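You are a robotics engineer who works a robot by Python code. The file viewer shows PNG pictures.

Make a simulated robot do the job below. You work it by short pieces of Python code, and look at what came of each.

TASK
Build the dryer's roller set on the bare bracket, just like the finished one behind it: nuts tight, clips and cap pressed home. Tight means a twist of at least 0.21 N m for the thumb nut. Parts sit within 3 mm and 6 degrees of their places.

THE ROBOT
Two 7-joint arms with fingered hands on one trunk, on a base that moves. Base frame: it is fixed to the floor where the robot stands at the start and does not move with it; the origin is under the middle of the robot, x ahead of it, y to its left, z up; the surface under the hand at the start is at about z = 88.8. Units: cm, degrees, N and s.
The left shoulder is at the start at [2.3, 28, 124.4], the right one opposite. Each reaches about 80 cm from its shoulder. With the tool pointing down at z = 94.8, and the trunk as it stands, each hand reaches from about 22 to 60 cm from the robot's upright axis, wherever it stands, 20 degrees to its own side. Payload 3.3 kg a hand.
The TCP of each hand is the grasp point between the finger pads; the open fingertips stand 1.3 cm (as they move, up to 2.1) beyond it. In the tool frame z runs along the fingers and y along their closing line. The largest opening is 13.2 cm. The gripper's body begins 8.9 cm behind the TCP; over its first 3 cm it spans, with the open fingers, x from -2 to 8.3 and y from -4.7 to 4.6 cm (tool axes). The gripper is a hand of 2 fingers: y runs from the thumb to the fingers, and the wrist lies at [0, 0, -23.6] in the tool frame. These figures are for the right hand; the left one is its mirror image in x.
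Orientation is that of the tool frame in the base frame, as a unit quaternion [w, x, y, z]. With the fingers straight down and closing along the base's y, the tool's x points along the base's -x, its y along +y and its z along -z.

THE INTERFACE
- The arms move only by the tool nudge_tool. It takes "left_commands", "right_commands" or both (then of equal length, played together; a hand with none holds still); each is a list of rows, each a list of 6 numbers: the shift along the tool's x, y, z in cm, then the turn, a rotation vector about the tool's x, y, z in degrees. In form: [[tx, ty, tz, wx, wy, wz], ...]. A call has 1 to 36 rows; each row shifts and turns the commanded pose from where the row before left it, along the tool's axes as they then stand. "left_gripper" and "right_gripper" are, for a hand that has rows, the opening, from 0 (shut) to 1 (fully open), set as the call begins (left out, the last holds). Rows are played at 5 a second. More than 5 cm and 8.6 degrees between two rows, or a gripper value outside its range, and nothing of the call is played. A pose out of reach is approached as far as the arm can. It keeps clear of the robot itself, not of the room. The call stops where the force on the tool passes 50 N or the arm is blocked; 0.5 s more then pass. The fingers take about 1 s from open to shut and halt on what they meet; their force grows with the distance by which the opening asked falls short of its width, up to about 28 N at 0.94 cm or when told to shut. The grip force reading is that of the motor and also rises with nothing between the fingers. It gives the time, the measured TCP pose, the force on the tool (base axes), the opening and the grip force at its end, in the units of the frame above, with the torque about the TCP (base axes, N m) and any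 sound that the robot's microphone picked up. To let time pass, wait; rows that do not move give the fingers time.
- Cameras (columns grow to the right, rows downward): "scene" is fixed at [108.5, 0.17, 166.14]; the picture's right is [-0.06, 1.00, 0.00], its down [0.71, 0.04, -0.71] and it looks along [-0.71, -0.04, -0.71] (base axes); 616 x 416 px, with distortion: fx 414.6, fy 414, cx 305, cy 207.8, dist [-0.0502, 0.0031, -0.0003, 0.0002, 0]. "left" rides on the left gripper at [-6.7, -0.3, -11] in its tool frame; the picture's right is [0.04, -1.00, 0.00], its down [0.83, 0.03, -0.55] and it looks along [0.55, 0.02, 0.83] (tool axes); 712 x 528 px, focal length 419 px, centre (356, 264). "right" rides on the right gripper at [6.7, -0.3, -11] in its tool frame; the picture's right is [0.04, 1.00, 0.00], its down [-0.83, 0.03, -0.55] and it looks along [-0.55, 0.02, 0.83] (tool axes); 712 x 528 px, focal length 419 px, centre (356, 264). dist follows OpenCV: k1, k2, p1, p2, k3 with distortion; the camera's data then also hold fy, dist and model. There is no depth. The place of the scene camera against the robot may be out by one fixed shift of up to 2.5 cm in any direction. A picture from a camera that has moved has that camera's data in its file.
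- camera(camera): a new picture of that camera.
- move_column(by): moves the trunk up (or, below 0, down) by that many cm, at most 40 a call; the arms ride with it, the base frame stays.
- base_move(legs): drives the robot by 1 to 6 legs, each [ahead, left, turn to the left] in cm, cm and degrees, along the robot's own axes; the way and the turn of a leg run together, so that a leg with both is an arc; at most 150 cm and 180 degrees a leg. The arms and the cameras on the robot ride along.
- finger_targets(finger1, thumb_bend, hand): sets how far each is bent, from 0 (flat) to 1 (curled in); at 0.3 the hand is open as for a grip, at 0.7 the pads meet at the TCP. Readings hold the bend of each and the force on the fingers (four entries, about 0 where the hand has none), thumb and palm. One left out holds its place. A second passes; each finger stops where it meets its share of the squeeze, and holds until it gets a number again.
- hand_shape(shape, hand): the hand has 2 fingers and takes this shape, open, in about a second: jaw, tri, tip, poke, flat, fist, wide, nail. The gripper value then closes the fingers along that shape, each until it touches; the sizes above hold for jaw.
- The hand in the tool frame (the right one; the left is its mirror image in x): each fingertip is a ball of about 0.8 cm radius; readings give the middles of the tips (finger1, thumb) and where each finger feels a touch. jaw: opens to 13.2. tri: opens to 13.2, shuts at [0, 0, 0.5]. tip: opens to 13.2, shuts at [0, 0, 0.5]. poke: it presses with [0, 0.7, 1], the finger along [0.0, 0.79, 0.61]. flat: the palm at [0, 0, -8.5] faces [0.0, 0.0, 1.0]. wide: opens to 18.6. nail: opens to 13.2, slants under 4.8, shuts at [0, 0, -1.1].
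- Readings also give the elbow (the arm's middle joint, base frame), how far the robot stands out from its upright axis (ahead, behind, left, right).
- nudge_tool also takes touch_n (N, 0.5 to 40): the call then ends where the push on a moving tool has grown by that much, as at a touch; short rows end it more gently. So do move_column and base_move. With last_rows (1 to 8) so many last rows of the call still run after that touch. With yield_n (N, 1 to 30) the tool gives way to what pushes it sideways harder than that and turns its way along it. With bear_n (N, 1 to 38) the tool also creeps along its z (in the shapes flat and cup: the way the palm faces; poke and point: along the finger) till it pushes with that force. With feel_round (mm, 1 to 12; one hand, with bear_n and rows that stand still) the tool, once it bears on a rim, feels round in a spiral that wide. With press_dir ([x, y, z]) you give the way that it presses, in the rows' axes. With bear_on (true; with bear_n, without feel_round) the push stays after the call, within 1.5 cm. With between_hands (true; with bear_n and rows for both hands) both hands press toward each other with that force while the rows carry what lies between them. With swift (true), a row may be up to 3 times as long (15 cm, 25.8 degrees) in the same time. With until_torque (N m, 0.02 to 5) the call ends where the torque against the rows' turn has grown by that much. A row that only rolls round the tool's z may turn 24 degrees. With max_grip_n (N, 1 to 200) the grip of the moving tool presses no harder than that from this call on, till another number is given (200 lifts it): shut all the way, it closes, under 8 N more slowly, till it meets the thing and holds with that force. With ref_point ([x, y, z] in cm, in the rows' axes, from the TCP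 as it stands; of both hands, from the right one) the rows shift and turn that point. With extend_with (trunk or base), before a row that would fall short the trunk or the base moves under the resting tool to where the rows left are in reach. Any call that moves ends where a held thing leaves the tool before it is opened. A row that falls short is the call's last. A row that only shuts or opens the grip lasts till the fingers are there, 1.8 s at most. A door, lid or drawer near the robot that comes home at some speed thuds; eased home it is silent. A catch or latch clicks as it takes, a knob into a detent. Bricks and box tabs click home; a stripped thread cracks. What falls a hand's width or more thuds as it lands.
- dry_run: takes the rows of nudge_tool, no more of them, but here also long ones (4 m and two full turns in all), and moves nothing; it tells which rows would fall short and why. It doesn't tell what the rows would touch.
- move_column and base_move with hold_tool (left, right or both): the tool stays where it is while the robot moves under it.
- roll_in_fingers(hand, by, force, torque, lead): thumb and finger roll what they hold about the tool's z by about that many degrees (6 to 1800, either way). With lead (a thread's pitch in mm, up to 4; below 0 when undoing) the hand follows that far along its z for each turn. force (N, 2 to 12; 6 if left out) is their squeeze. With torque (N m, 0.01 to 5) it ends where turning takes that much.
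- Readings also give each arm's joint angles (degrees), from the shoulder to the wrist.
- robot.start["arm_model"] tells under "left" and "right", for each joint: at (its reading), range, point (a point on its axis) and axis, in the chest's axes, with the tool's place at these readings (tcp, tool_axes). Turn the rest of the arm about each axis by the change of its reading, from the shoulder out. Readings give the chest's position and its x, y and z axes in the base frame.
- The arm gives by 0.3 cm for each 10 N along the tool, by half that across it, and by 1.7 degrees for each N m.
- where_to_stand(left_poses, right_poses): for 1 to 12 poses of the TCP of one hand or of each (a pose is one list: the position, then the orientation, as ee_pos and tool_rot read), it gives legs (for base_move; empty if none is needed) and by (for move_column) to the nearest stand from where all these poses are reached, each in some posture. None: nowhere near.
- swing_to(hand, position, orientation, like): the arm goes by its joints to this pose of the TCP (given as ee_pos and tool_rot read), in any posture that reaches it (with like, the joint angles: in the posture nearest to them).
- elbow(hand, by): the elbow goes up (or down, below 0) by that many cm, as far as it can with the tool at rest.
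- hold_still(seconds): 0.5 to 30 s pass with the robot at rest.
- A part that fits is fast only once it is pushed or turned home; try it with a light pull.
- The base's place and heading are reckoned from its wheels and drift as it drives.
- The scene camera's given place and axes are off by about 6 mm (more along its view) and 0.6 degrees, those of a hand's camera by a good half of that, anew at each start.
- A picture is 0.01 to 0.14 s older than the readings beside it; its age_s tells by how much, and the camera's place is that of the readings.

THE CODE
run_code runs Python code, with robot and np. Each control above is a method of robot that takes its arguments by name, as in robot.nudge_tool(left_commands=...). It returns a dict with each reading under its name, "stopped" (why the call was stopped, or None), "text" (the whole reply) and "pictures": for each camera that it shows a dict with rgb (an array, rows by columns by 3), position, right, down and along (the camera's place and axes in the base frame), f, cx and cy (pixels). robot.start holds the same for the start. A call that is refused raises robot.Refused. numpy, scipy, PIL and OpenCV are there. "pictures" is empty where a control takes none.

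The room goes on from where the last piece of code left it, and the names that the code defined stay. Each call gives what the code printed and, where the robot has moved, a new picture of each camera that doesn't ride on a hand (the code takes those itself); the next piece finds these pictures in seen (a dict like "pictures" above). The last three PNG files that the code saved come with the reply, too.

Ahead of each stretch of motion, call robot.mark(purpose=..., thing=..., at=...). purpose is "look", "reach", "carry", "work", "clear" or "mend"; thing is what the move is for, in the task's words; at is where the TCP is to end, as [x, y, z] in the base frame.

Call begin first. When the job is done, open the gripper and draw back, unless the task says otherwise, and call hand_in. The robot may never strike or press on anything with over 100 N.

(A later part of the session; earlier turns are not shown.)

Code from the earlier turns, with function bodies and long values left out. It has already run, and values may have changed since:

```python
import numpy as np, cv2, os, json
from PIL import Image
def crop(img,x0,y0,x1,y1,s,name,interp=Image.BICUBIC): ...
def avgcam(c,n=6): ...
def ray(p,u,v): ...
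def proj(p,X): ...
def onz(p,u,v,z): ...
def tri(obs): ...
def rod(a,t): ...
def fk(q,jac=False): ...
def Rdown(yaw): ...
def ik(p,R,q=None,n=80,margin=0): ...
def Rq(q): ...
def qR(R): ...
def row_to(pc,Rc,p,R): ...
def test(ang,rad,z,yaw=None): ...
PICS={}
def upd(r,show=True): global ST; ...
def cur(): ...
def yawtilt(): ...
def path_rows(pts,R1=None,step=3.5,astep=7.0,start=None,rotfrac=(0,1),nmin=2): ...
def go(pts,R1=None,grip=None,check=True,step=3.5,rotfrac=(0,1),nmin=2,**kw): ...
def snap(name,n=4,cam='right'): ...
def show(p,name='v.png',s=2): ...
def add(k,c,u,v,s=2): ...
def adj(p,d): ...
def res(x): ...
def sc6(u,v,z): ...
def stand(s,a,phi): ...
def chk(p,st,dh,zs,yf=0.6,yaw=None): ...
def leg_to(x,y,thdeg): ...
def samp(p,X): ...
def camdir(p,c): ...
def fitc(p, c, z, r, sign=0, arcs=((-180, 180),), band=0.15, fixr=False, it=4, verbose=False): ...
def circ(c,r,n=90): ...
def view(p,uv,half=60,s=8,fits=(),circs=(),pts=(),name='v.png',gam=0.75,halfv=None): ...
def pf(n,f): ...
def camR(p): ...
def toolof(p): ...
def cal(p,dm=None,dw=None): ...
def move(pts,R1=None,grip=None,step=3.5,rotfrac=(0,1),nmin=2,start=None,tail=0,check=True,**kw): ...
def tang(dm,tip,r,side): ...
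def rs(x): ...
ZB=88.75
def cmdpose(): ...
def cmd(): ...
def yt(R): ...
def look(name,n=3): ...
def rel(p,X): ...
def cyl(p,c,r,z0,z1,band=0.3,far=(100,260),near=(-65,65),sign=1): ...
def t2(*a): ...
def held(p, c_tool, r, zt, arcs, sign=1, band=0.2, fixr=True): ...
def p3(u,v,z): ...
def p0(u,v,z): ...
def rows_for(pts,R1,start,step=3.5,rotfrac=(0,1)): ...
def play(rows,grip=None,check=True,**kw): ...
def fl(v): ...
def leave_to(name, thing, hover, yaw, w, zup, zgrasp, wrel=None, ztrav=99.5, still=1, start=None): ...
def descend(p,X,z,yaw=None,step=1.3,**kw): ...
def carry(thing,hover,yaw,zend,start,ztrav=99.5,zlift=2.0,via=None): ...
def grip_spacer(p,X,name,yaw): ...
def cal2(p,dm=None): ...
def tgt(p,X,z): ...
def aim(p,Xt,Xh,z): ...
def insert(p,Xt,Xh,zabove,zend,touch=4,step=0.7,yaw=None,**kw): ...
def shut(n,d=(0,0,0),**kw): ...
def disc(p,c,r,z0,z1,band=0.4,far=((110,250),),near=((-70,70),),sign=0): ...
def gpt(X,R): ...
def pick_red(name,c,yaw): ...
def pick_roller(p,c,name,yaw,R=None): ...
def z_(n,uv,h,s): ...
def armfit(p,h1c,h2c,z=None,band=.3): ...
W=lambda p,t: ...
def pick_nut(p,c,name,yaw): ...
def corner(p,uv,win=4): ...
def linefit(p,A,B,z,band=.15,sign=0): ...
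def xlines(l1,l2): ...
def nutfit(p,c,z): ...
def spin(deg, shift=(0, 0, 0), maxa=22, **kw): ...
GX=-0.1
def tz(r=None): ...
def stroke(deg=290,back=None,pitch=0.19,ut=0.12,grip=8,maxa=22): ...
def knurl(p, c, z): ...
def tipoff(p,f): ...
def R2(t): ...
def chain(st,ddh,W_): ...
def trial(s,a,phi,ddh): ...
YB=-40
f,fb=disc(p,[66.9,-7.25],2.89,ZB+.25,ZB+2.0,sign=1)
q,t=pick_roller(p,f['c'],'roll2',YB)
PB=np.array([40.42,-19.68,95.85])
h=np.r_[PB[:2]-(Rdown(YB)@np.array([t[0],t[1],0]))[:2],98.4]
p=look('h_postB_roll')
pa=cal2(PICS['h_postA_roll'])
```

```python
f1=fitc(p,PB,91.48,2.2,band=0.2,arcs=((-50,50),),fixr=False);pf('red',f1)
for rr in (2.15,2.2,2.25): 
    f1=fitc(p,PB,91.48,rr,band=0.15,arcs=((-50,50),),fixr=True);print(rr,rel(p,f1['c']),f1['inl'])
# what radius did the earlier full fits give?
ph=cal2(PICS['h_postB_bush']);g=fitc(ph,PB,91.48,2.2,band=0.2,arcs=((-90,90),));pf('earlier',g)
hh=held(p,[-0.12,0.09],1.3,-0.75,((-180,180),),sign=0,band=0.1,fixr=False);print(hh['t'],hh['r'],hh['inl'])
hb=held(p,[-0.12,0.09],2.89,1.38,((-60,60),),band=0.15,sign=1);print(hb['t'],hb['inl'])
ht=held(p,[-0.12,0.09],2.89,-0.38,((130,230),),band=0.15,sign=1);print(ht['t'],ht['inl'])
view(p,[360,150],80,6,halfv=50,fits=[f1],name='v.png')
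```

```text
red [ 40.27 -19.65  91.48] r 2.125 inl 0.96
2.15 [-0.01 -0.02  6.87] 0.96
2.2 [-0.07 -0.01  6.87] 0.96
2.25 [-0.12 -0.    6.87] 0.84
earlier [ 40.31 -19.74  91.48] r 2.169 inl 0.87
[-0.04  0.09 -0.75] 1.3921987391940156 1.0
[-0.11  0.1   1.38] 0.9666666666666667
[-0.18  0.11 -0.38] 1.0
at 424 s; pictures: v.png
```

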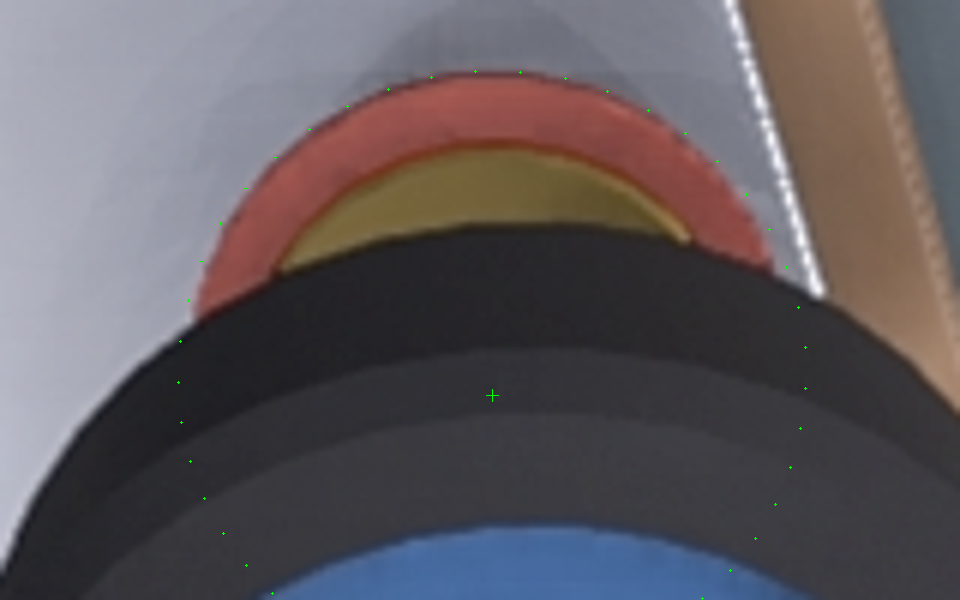

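```python
robot.mark(purpose='carry',thing='roller',at=[40.3,-19.7,93.45])
r=insert(p, W(p,[-0.08,0.04,6.9]), W(p,[-0.11,0.10,1.4]), 98.0, 93.15, step=0.5, touch=4)
p=look('s_postB_roll');show(p,'v.png',1.5);print(p['T'],p['cmd'])
```

```text
t 426.8 p [40.21, -19.7, 93.39] yaw -40.0 tilt 0.1 F [1.2, -1.4, -0.2] w 5.15 g 11.9 stop: stopped in row 11 (right hand): the force on the tool changed by as much as was asked; the commanded pose now lies on the row's line, as far along as the tool got
[ 40.21 -19.65  93.31] [ 40.21 -19.69  93.32]
at 427 s; pictures: scene, v.png
```

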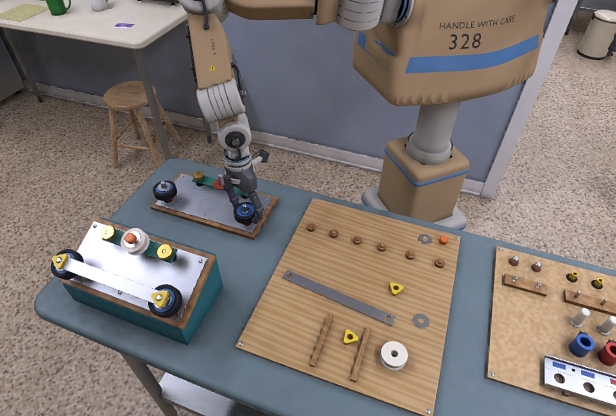

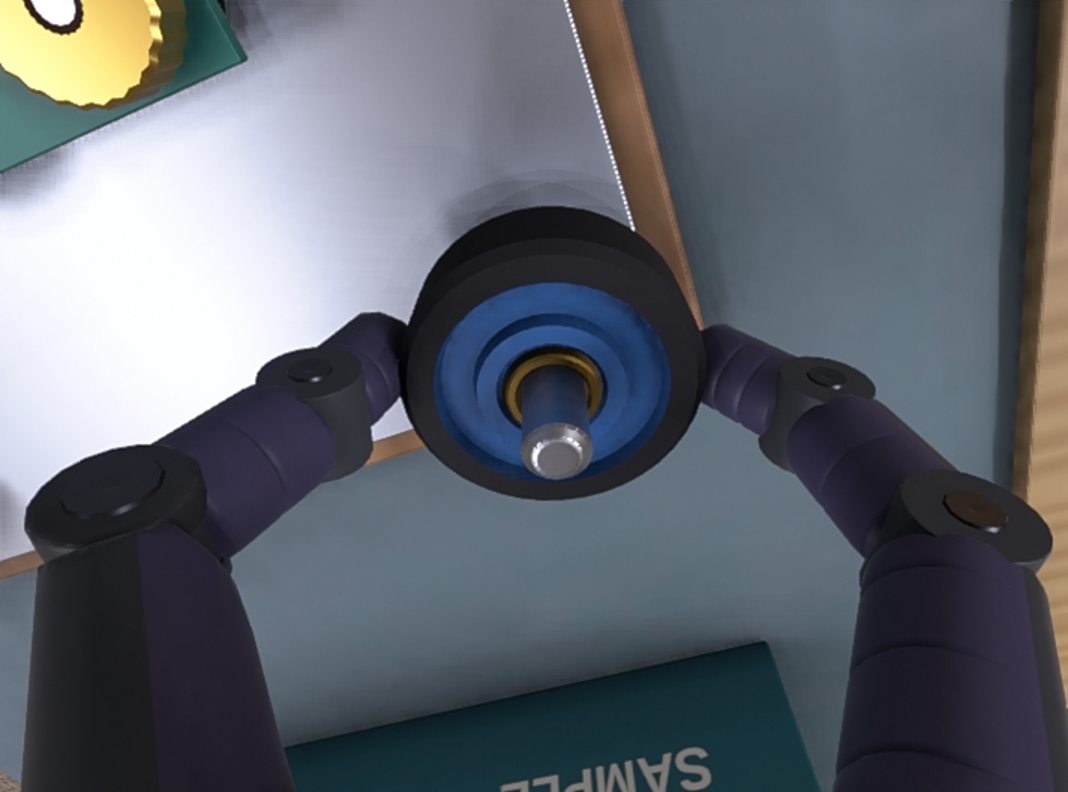

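```python
f=fitc(p,W(p,[-0.1,0.1,-2.5]),95.85,0.42,band=0.12,fixr=False);pf('postB tip',f);print(rel(p,f['c']))
for n in ['h_red3','g_red3','h_pin_red','s_pin_red','h_postA_w','s_postA_w','h_w1','g_w1']:
    q=PICS[n];R=q['cmdR'];print(n,q['cmd'],np.degrees(np.arctan2(-R[0,1],R[1,1])).round(1),q['w'])
def reach(X,yaw,start=None):
    c,R=start or (p['cmd'],p['cmdR'])
    row=row_to(c,R,X,Rdown(yaw));t=robot.dry_run(right_commands=[row])
    return t['text'][:160]
for y in (-60,-40,-20,0,20): print(y,reach([72.7,13.6,90.3],y)[:60],'|',reach([28.9,-28.3,93],y)[:60])
Image.fromarray(crop(seen['scene']['rgb'],0,0,0,0)) if False else None
s=robot.camera(camera='scene')['pictures']['scene'];Image.fromarray(s['rgb'][220:416,260:480]).resize((1100,980),Image.BICUBIC).save('v.png')
```

```text
postB tip [ 40.46 -19.66  95.85] r 0.432 inl 0.60
[-0.18  0.16 -2.54]
h_red3 [50.03 26.39 93.29] 15.0 5.68
g_red3 [49.91 26.44 90.25] 15.0 5.68
h_pin_red [ 29.09 -28.05  96.37] -95.0 3.9
s_pin_red [ 29.03 -27.89  92.39] -95.0 3.91
h_postA_w [ 33.81 -41.59  97.31] -25.0 2.92
s_postA_w [ 33.89 -41.65  95.57] -25.0 2.92
h_w1 [42.7   2.03 93.27] 10.0 4.57
g_w1 [42.5   2.11 90.13] 10.0 4.6
-60 every row is in reach
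right fingertips at the last pose, as  | every row is in reach
right fingertips at the last pose, as 
-40 every row is in reach
right fingertips at the last pose, as  | every row is in reach
right fingertips at the last pose, as 
-20 every row is in reach
right fingertips at the last pose, as  | every row is in reach
right fingertips at the last pose, as 
0 every row is in reach
right fingertips at the last pose, as  | every row is in reach
right fingertips at the last pose, as 
20 every row is in reach
right fingertips at the last pose, as  | every row is in reach
right fingertips at the last pose, as
at 427 s; pictures: scene, v.png
```

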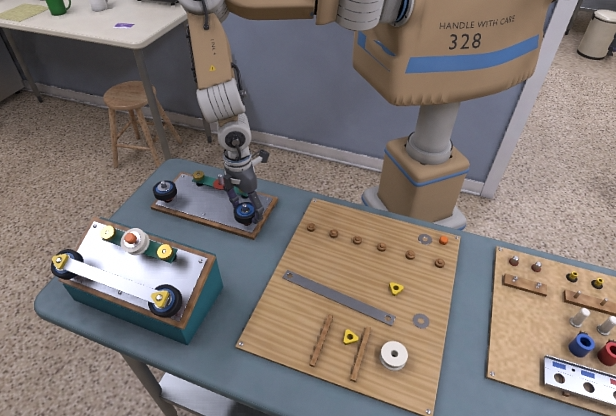

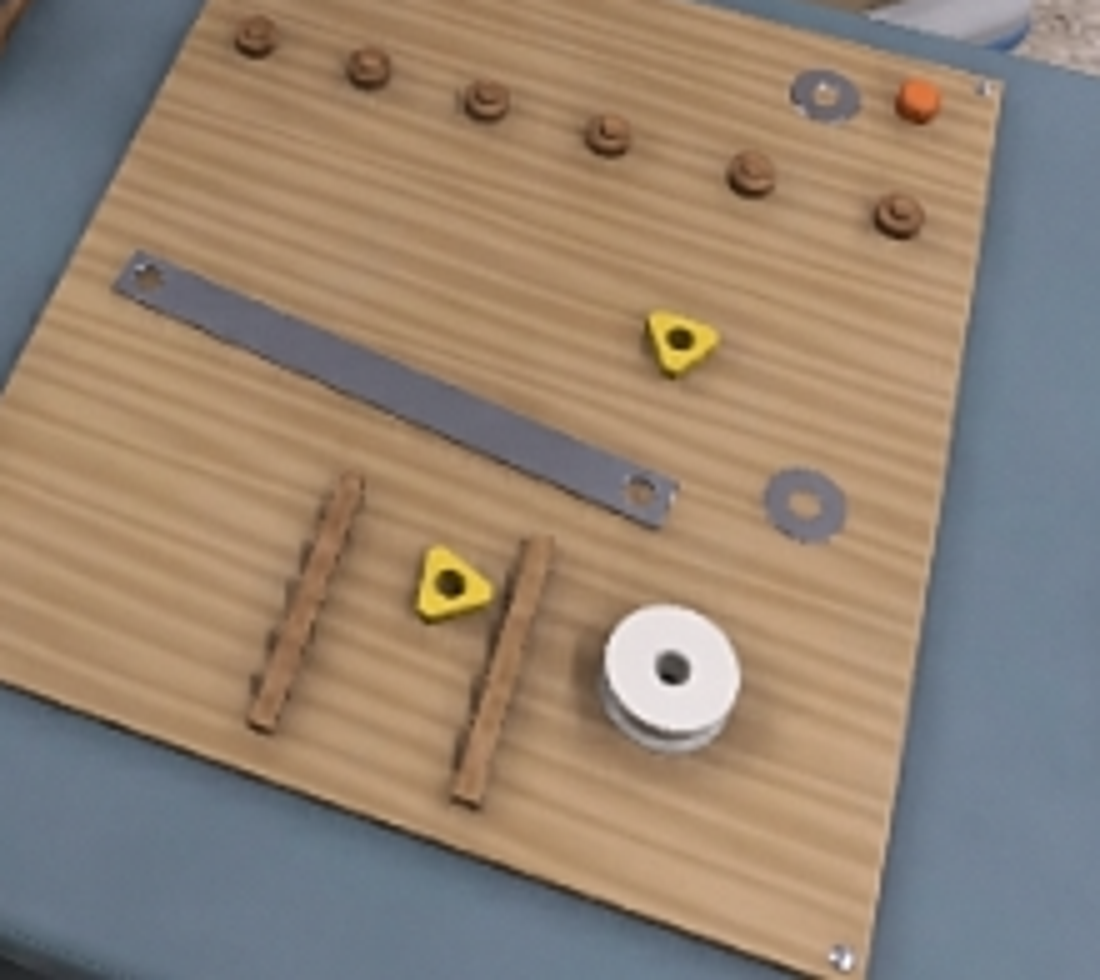

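```python
PB=np.array([40.42,-19.68,95.85])
YP=-55
h=gpt([72.75,13.5,95.0],Rdown(YP))
r=leave_to('roller','white pulley',h,YP,6.6,97.8,90.4,wrel=7.0,start=(p['cmd'],p['cmdR']))
p=look('h_pulley');show(p,'v.png',1.5)
f=fitc(p,[72.75,13.5],91.0,2.5,band=0.5,arcs=((70,290),),sign=-1);pf('top',f)
view(p,f['uv'],100,5,fits=[f],name='v2.png')
```

```text
t 428.7 p [40.3, -19.87, 97.78] yaw -40.0 tilt 0.1 F [0.2, -0.1, 0.3] w 7.02 g 0.1 stop: None
t 432.5 p [72.85, 13.82, 95.0] yaw -55.0 tilt 0.2 F [-0.2, -0.4, -0.9] w 6.59 g 0.0 stop: None
top [73.07 13.58 91.  ] r 2.467 inl 1.00
at 433 s; pictures: scene, v.png, v2.png
```

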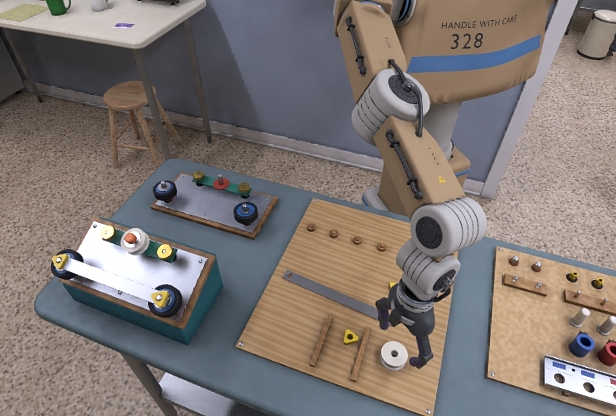

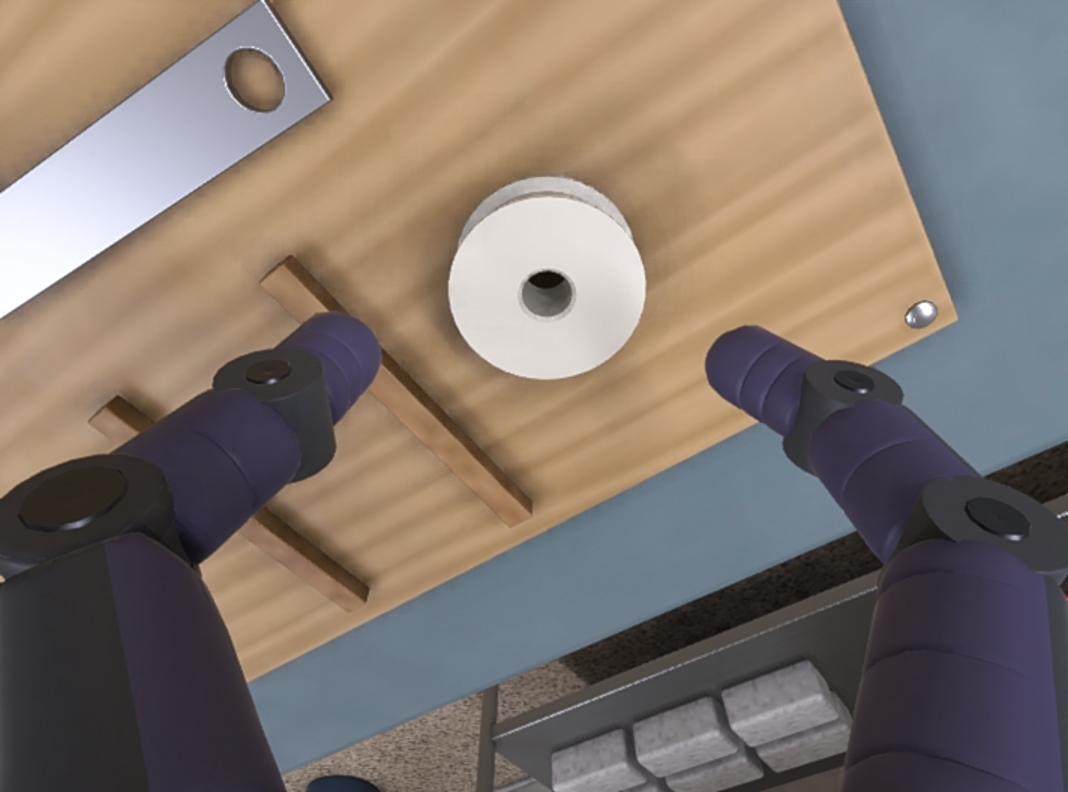

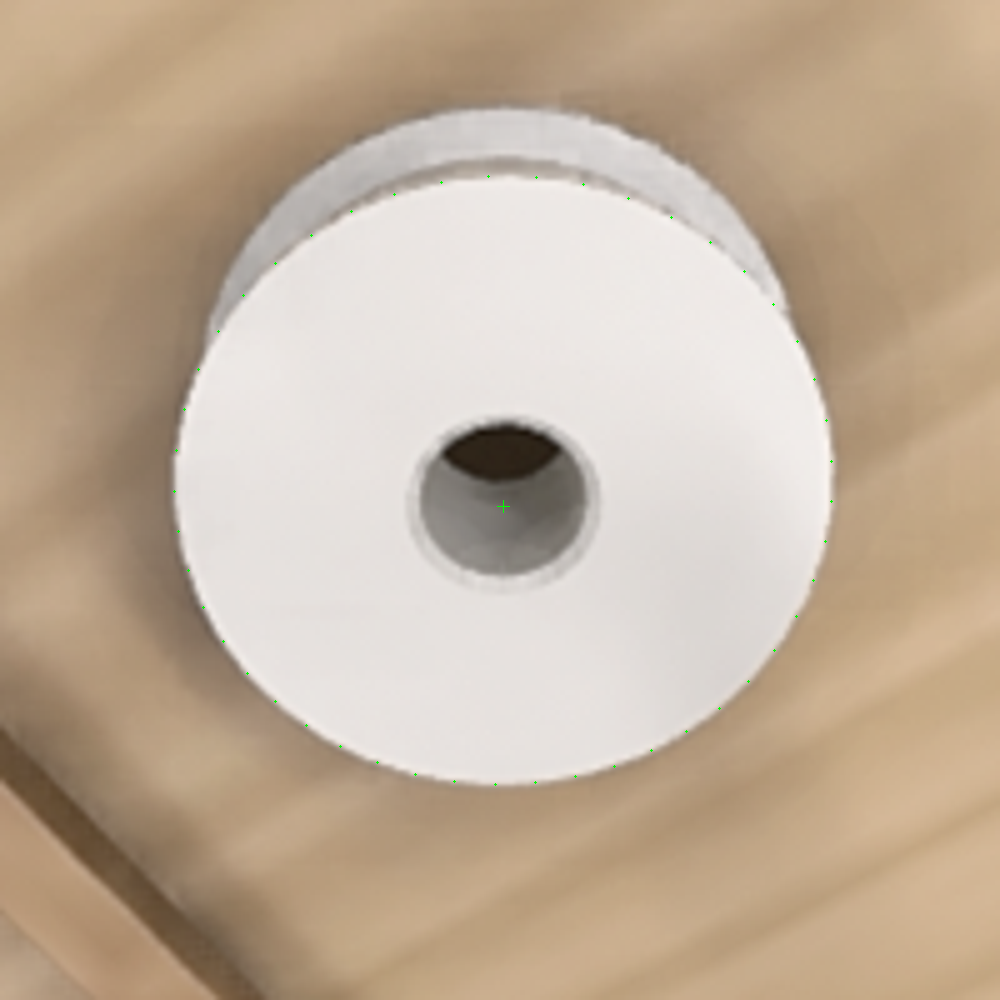

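```python
for zt in (90.5,90.6,90.7,90.8,90.9,91.0):
    f=fitc(p,[73.07,13.58],zt,2.5,band=0.2,arcs=((70,290),),sign=-1)
    fb=fitc(p,f['c'],ZB,f['r'],band=0.2,arcs=((-45,45),),sign=-1,fixr=True)
    print(zt,round(f['r'],3),rel(p,f['c']),rel(p,fb['c']),fb['inl'])
f=fitc(p,[73.07,13.58],90.75,2.5,band=0.2,arcs=((70,290),),sign=-1)
fh=fitc(p,f['c'],90.65,0.63,band=0.06,sign=1);pf('hole',fh)
fc=fitc(p,f['c'],90.75,0.73,band=0.04,sign=1);pf('chamfer',fc)
print('rail',onz(p,290/1.5,257/1.5,89.55),onz(p,532/1.5,514/1.5,89.55))
```

```text
90.5 2.552 [-0.52  0.1   4.53] [-0.5   0.11  6.28] 1.0
90.6 2.536 [-0.47  0.09  4.43] [-0.48  0.11  6.28] 1.0
90.7 2.518 [-0.43  0.09  4.33] [-0.46  0.11  6.28] 1.0
90.8 2.502 [-0.38  0.08  4.23] [-0.44  0.1   6.28] 1.0
90.9 2.485 [-0.34  0.08  4.13] [-0.42  0.1   6.28] 1.0
91.0 2.467 [-0.29  0.08  4.03] [-0.4   0.1   6.28] 1.0
hole [73.15 13.49 90.65] r 0.640 inl 1.00
chamfer [73.17 13.45 90.75] r 0.705 inl 0.72
rail [67.38  9.8  89.55] [78.18  6.24 89.55]
at 433 s; pictures: none, as the robot has not moved
```

```python
c=W(p,[-0.45,0.10,0])
tg=descend(p,gpt(c,Rdown(YP)),90.25,YP)
p=look('g_pulley');f=fitc(p,c,90.72,2.51,band=0.25,arcs=((-180,-125),(-55,55),(125,180)),sign=-1);print(rel(p,f['c']),f['r'],f['inl'],p['T'])
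assert abs(rel(p,f['c'])[0]-GX)<0.2
shut(10);q=look('c_pulley');show(q,'v.png',1.5)
f=fitc(q,f['c'],90.72,2.51,band=0.25,arcs=((-180,-125),(-55,55),(125,180)),sign=-1);print(rel(q,f['c']),f['r'],f['inl'],q['T'])
```

```text
t 434.0 p [73.28, 13.73, 90.39] yaw -55.0 tilt 0.2 F [-0.8, 0.8, 2.8] w 6.55 g 0.1 stop: None
[-0.19 -0.12 -0.51] 2.5088089534054694 0.9821428571428571 [73.2  13.7  90.21]
t 435.7 p [73.35, 13.73, 90.19] yaw -55.0 tilt 0.2 F [1.0, 0.3, 1.7] w 4.54 g 10.2 stop: None
[[-0.01, 3.49, 0.48], [0.0, -2.59, 0.47]] [[-0.06, 3.12, 0.76], [0.1, -1.91, 0.37]]
[-0.27  0.02 -0.53] 2.5066905780273556 0.42857142857142855 [73.26 13.68 90.19]
at 436 s; pictures: scene, v.png
```

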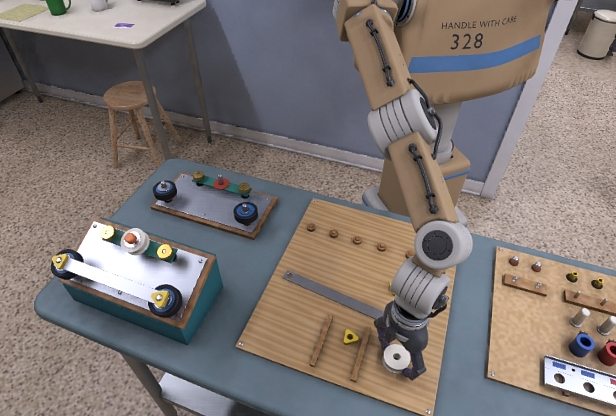

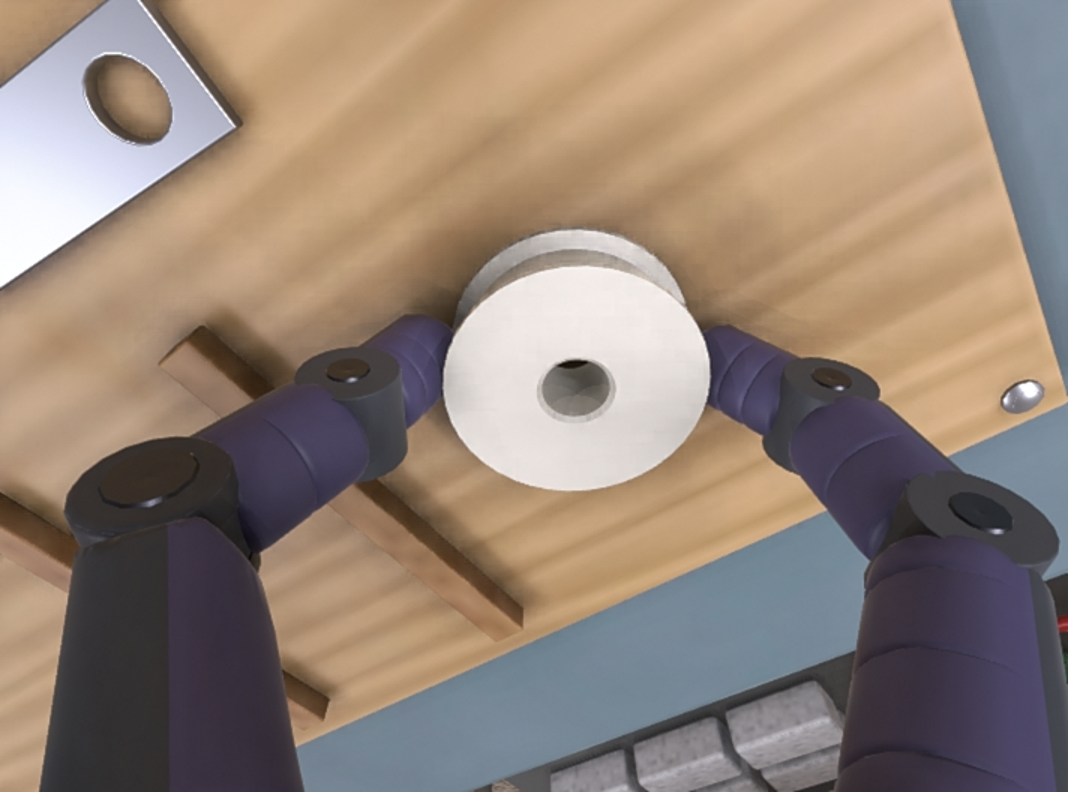

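```python
def pulleyfit(q,t0=(-0.15,0.55),zt=-0.53):
    ht=held(q,t0,2.51,zt,((-180,-120),(-50,50),(120,180)),sign=-1,band=0.3,fixr=False)
    hb=held(q,ht['t'],2.51,zt+1.97,((-45,45),),sign=-1,band=0.15)
    hh=held(q,ht['t'],0.64,zt+0.1,((-180,180),),sign=1,band=0.08,fixr=False)
    print('top',ht['t'],round(ht['r'],3),round(ht['inl'],2),'bot',hb['t'],round(hb['inl'],2),'hole',hh['t'],round(hh['r'],3),round(hh['inl'],2))
    return ht,hb,hh
ht,hb,hh=pulleyfit(q);view(q,ht['uv'],110,4,fits=[ht,hb,hh])
g=cal2(PICS['g_pulley']);_=pulleyfit(g,(-0.19,-0.12),-0.51)
```

```text
top [-0.16  0.55 -0.53] 2.51 1.0 bot [-0.2   0.56  1.44] 1.0 hole [-0.16  0.55 -0.43] 0.646 1.0
top [-0.18 -0.13 -0.51] 2.508 1.0 bot [-0.24 -0.12  1.46] 1.0 hole [-0.18 -0.12 -0.41] 0.645 1.0
at 436 s; pictures: v.png
```

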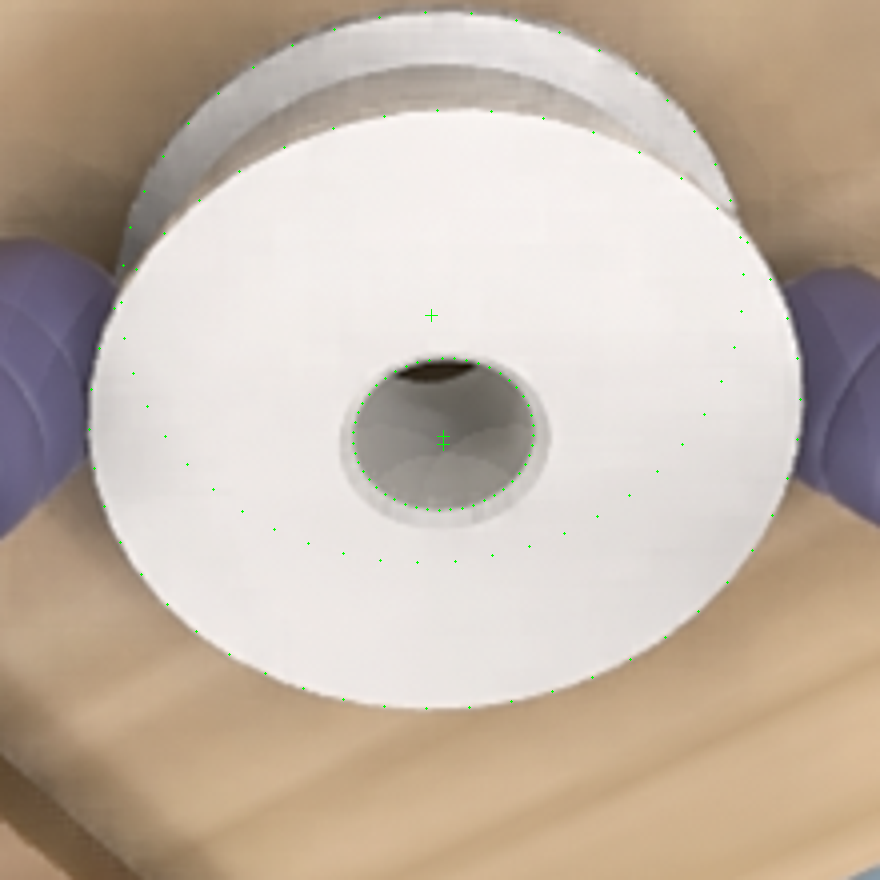

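```python
t=np.array([-0.16,0.55,0])
PIN=np.array([28.95,-28.25,95.0])
h=np.r_[PIN[:2]-(Rdown(YP)@t)[:2],97.7]
r=carry('white pulley',h,YP,93.3,(q['cmd'],q['cmdR']),ztrav=100.5)
p=look('h_pin_pulley');show(p,'v.png',1.5)
ht,hb,hh=pulleyfit(p);print(p['T'],p['cmd'])
o=cal2(PICS['o_pin_red']);show(o,'v2.png',1.5);print(o['T'])
```

```text
t 440.9 p [28.29, -28.48, 97.63] yaw -55.0 tilt 0.2 F [-0.8, 0.5, -0.2] w 4.42 g 9.4 stop: None
top [-0.17  0.52 -0.53] 2.498 0.98 bot [-0.16  0.52  1.44] 0.83 hole [-0.16  0.53 -0.43] 0.643 0.83
[ 28.34 -28.47  97.72] [ 28.44 -28.42  97.74]
[ 29.02 -27.88  97.  ]
at 441 s; pictures: scene, v.png, v2.png
```

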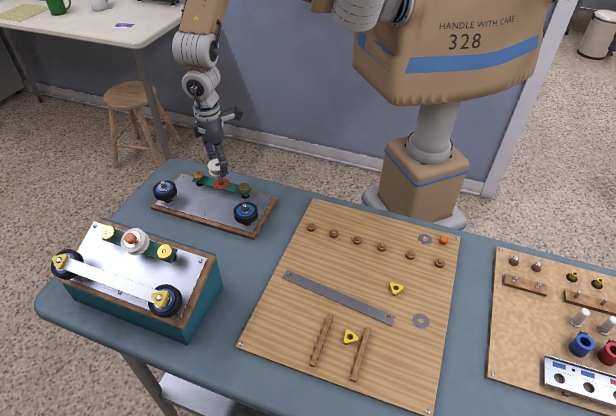

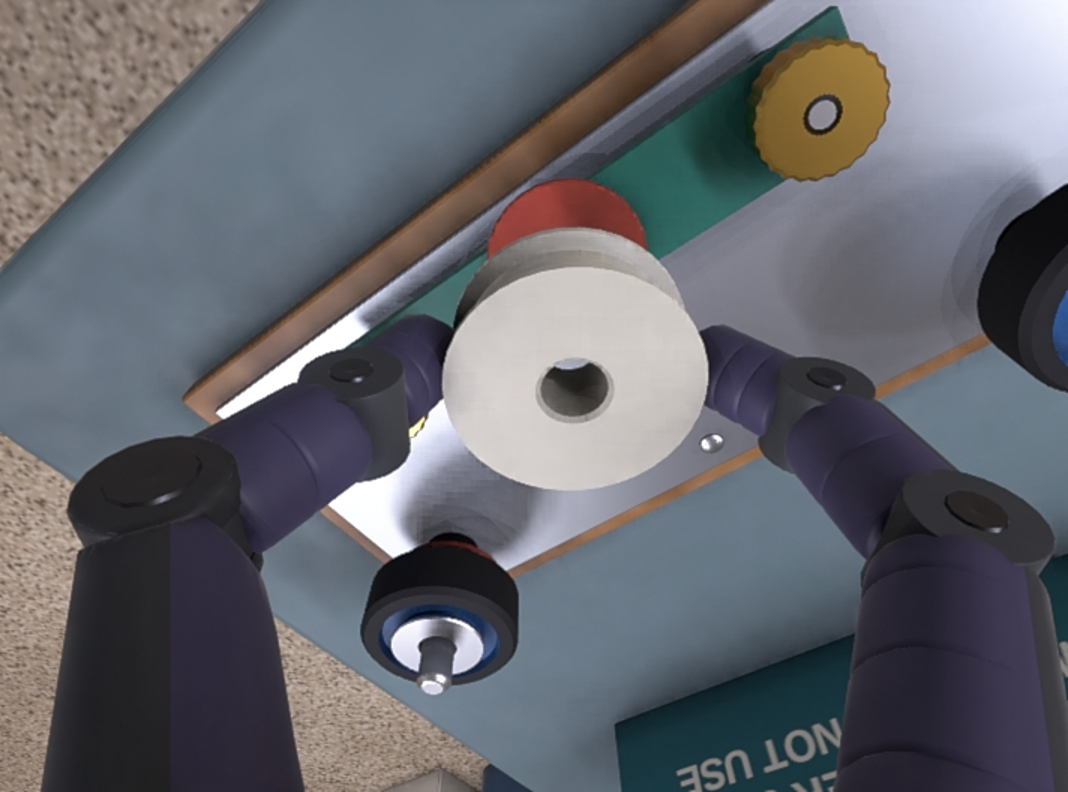

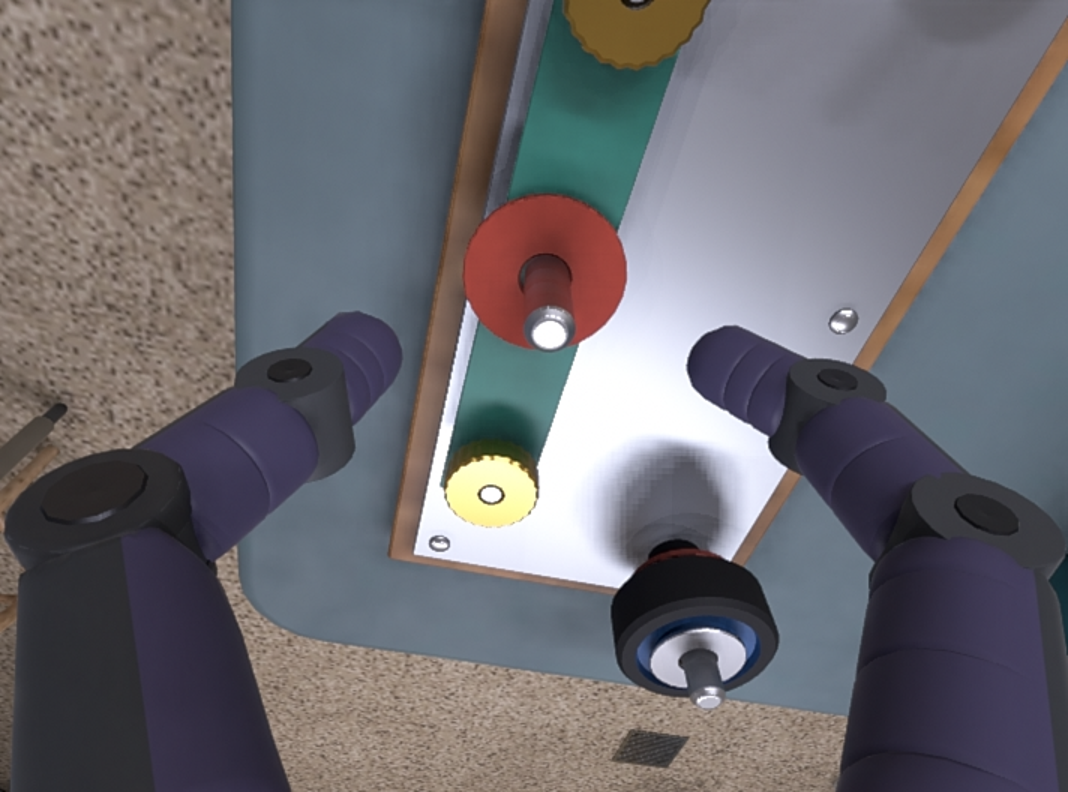

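```python
fo=fitc(o,[29.05,-28.05],91.85,2.17,band=0.2,arcs=((50,310),));pf('red old',fo)
fon=fitc(o,fo['c'],91.85,fo['r'],band=0.15,arcs=((-60,60),),fixr=True);pf('red old near',fon)
ft=fitc(o,[29.05,-28.05],95.0,0.41,band=0.12,sign=-1);pf('pin tip old',ft)
fh=fitc(o,fo['c'],91.85,0.68,band=0.08,arcs=((-100,100),),sign=1);pf('hole old',fh)
fn=fitc(p,PIN,91.85,fo['r'],band=0.3,arcs=((-65,65),),fixr=True);pf('red now',fn);print(rel(p,fn['c']))
fs=fitc(p,onz(p,822/1.5,114/1.5,93.05),93.05,0.45,band=0.1,sign=1);pf('studB now',fs)
fa=fitc(p,onz(p,433/1.5,686/1.5,95.85),95.85,0.41,band=0.1,sign=-1);pf('postA now',fa)
fa0=fitc(o,onz(o,709/1.5,701/1.5,95.85),95.85,0.41,band=0.1,sign=-1);pf('postA old',fa0)
view(p,[378,150],70,7,halfv=45,fits=[fn],name='v.png');view(o,fo['uv'],70,7,fits=[fo,ft,fh],name='v2.png')
print(rel(o,fo['c']),rel(o,ft['c']))
```

```text
red old [ 29.05 -28.18  91.85] r 2.175 inl 0.83
red old near [ 29.06 -28.16  91.85] r 2.175 inl 0.83
pin tip old [ 29.1  -28.21  95.  ] r 0.361 inl 0.98
hole old [ 29.05 -28.21  91.85] r 0.726 inl 1.00
red now [ 28.88 -28.14  91.85] r 2.175 inl 0.88
[-0.04  0.64  5.87]
studB now [ 30.97 -21.69  93.05] r 0.420 inl 1.00
postA now [ 33.73 -41.75  95.85] r 0.377 inl 0.89
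postA old [ 33.89 -41.65  95.85] r 0.382 inl 0.90
[-0.29  0.04  5.16] [-0.33  0.11  2.01]
at 441 s; pictures: v.png, v2.png
```

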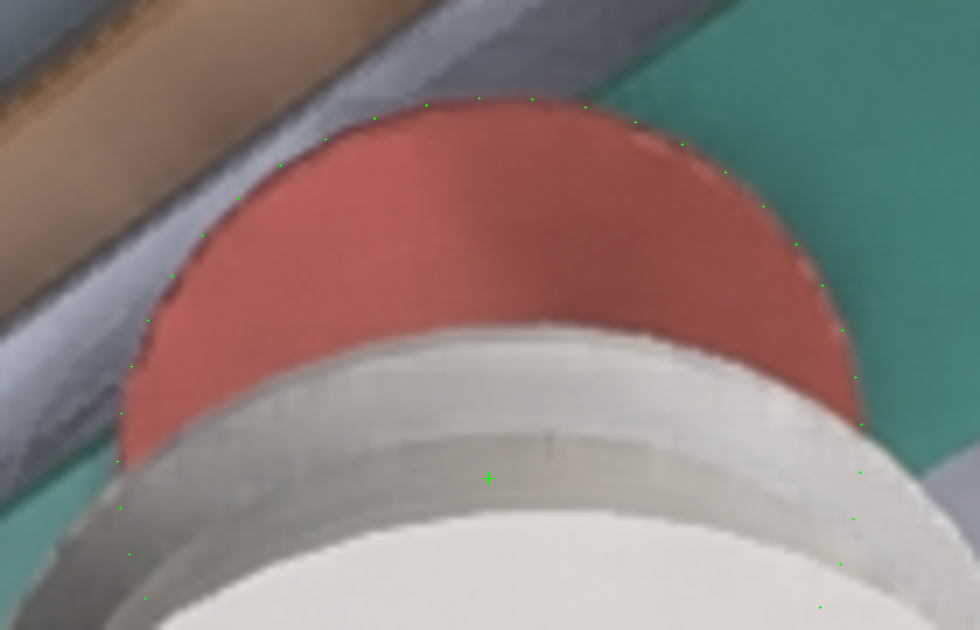

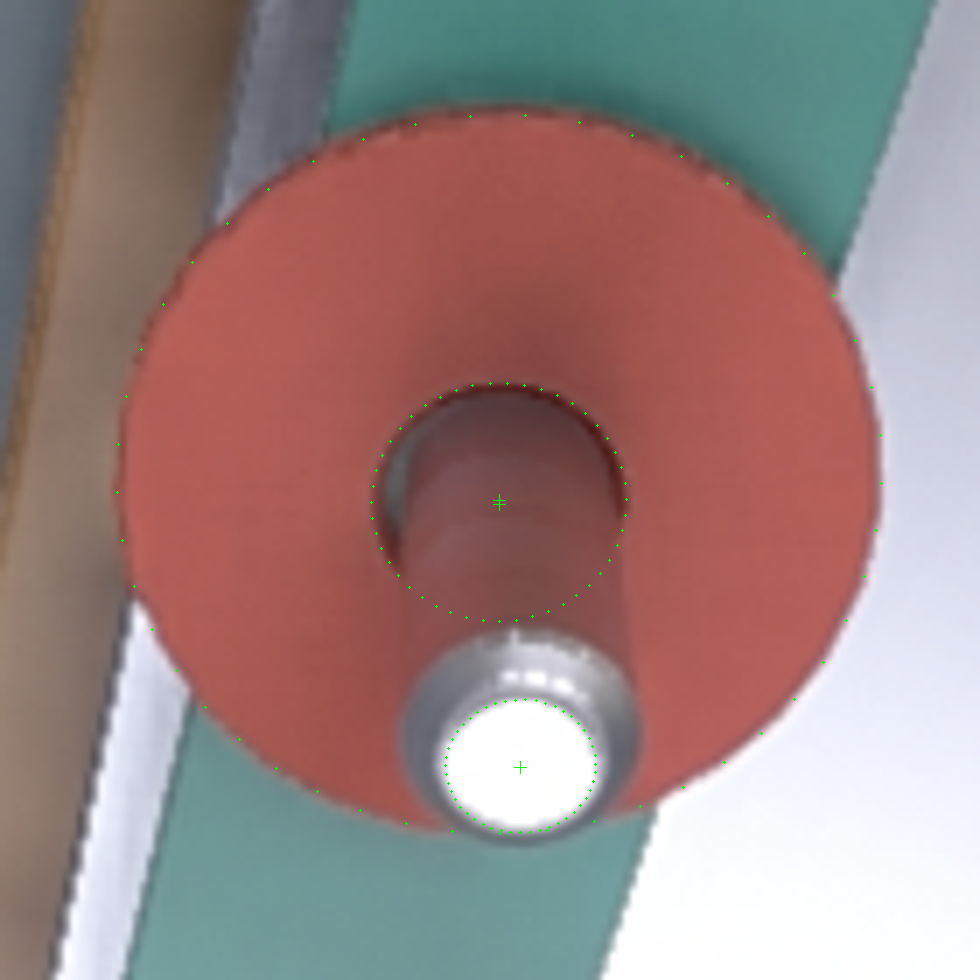

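```python
robot.mark(purpose='carry',thing='white pulley',at=[28.5,-28.4,93.3])
r=insert(p, W(p,[-0.14,0.66,5.9]), W(p,[-0.17,0.52,1.4]), 97.1, 93.0, step=0.5, touch=4,yaw=YP)
p=look('s_pin_pulley');show(p,'v.png',1.5);print(p['T'],p['cmd'])
ht,hb,hh=pulleyfit(p)
```

```text
t 443.7 p [28.39, -28.49, 93.29] yaw -55.0 tilt 0.2 F [0.2, -0.4, 1.3] w 4.36 g 9.9 stop: stopped in row 10 (right hand): the force on the tool changed by as much as was asked; the commanded pose now lies on the row's line, as far along as the tool got
[ 28.38 -28.38  93.18] [ 28.41 -28.44  93.27]
top [-0.17  0.56 -0.53] 2.507 0.84 bot [-0.15  0.49  1.44] 0.7 hole [-0.18  0.61 -0.43] 0.696 0.59
at 444 s; pictures: scene, v.png
```

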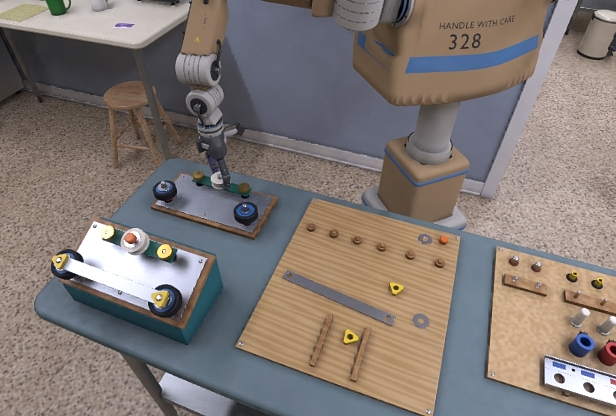

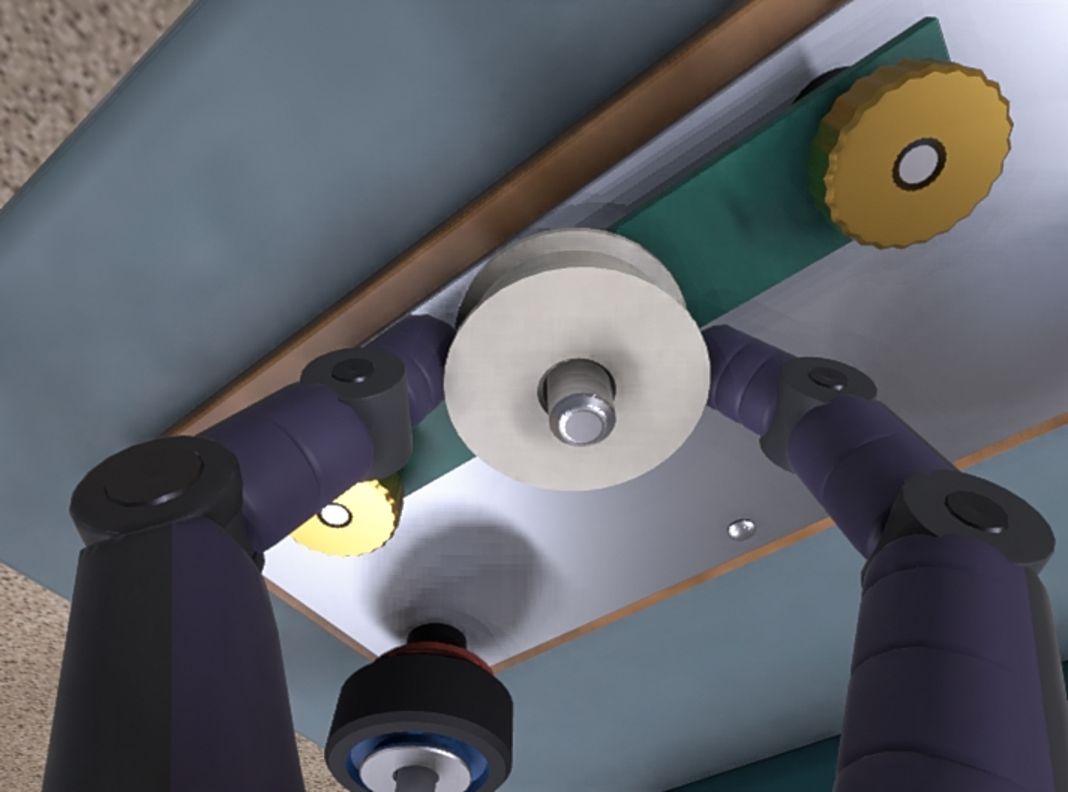

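```python
ft=fitc(p,W(p,[-0.17,0.6,-1.8]),95.0,0.37,band=0.1,sign=0);pf('pin tip',ft);print(rel(p,ft['c']))
c,R=p['cmd'],p['cmdR']
robot.mark(purpose='clear',thing='white pulley',at=fl([c[0],c[1],98.5]))
play([[0]*6]*2+rows_for([[c[0],c[1],98.5]],R,(c,R),step=2.5),grip=7.2/13.2)
h=gpt([64.8,20.0,92.6],Rdown(YB))
robot.mark(purpose='reach',thing='steel washer',at=fl([h[0],h[1],88.8]))
r=upd(robot.hand_shape(shape='nail',hand='right'));print(r['right_fingertips'],r['right_shape'])
c=np.array([c[0],c[1],98.5]);u=(h-c)[:2];L=np.linalg.norm(u);u/=L
r=play(rows_for([np.r_[c[:2]+u*5,100.3],np.r_[c[:2]+u*24,100.3],np.r_[h[:2]-u*7,95.5],h],Rdown(YB),(c,R),step=4,rotfrac=(0.05,0.95)),grip=4.3/13.2)
print(r['right_fingertips'],r['right_bend'])
p=look('h_w3');show(p,'v.png',1.5);print(p['T'],p['cmd'])
```

```text
pin tip [ 28.96 -28.06  95.  ] r 0.382 inl 0.63
[-0.07  0.66 -1.82]
t 445.8 p [28.42, -28.52, 98.59] yaw -55.0 tilt 0.2 F [-0.2, -0.3, 0.7] w 7.21 g 0.1 stop: None
t 446.7 p [28.42, -28.48, 98.6] yaw -55.0 tilt 0.2 F [-0.1, -0.5, -1.0] w 12.83 g 0.0 stop: None
[[-0.01, 7.29, 0.48], [0.04, -7.51, 0.58]] nail
t 451.9 p [64.75, 20.07, 92.51] yaw -40.2 tilt 0.1 F [-0.5, 0.1, 0.4] w 4.15 g 0.2 stop: None
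[[0.03, 2.94, -1.1], [-0.07, -3.0, -1.12]] [0.61, 0.44]
[64.64 20.13 92.56] [64.66 20.09 92.61]
at 452 s; pictures: scene, v.png
```

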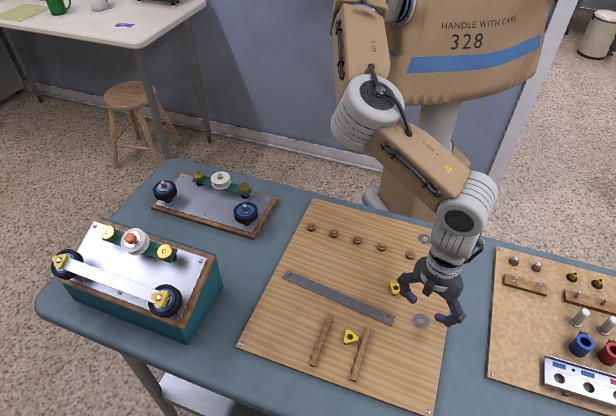

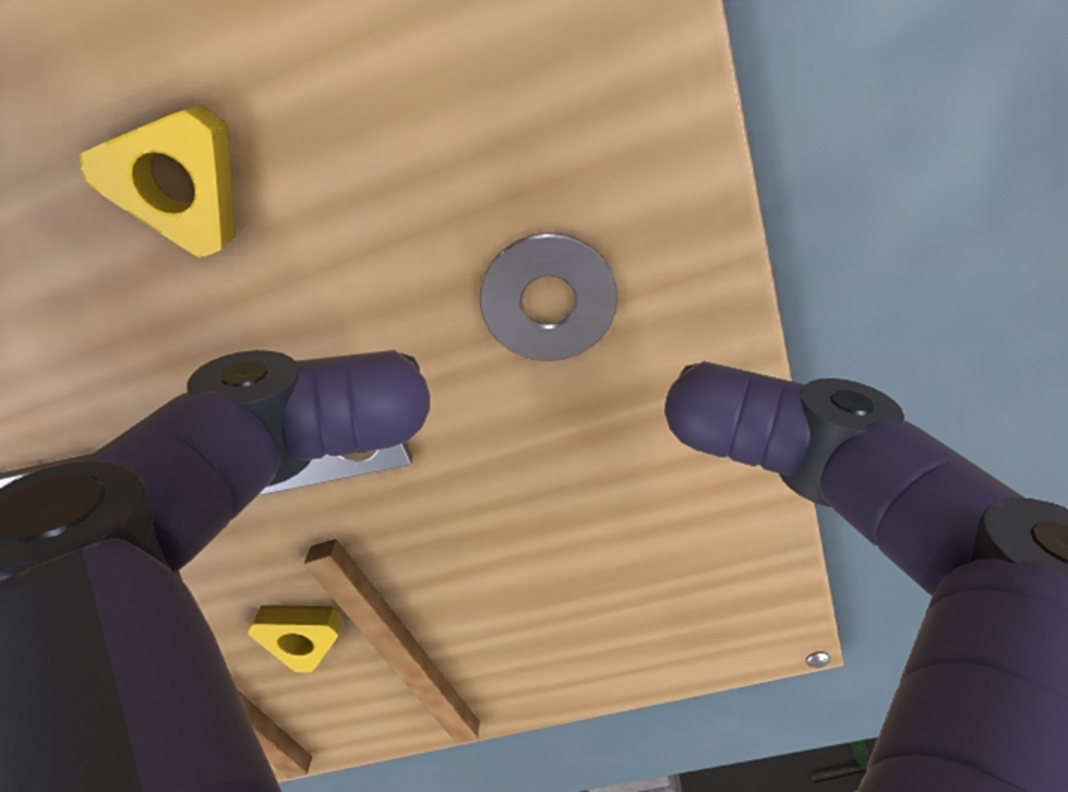

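```python
f=fitc(p,[64.8,20.0],ZB+0.15,1.65,band=0.3,arcs=((40,320),),sign=1);pf('w3',f);print(rel(p,f['c']))
fh=fitc(p,f['c'],ZB+0.15,0.68,band=0.1,arcs=((-130,130),),sign=-1);pf('hole',fh);print(rel(p,fh['c']))
view(p,[365,240],150,3,halfv=100,fits=[f,fh],name='v.png',gam=0.55)
s=robot.camera(camera='scene')['pictures']['scene'];Image.fromarray(s['rgb'][250:350,370:490]).resize((1080,900),Image.BICUBIC).save('v2.png')
l=robot.camera(camera='left')['pictures']['left'];show(l,'v3.png',1.5)
```

```text
w3 [64.9  20.04 88.9 ] r 1.713 inl 0.96
[-0.26  0.11  3.66]
hole [64.89 20.05 88.9 ] r 0.628 inl 0.94
[-0.25  0.11  3.66]
at 452 s; pictures: v.png, v2.png, v3.png
```

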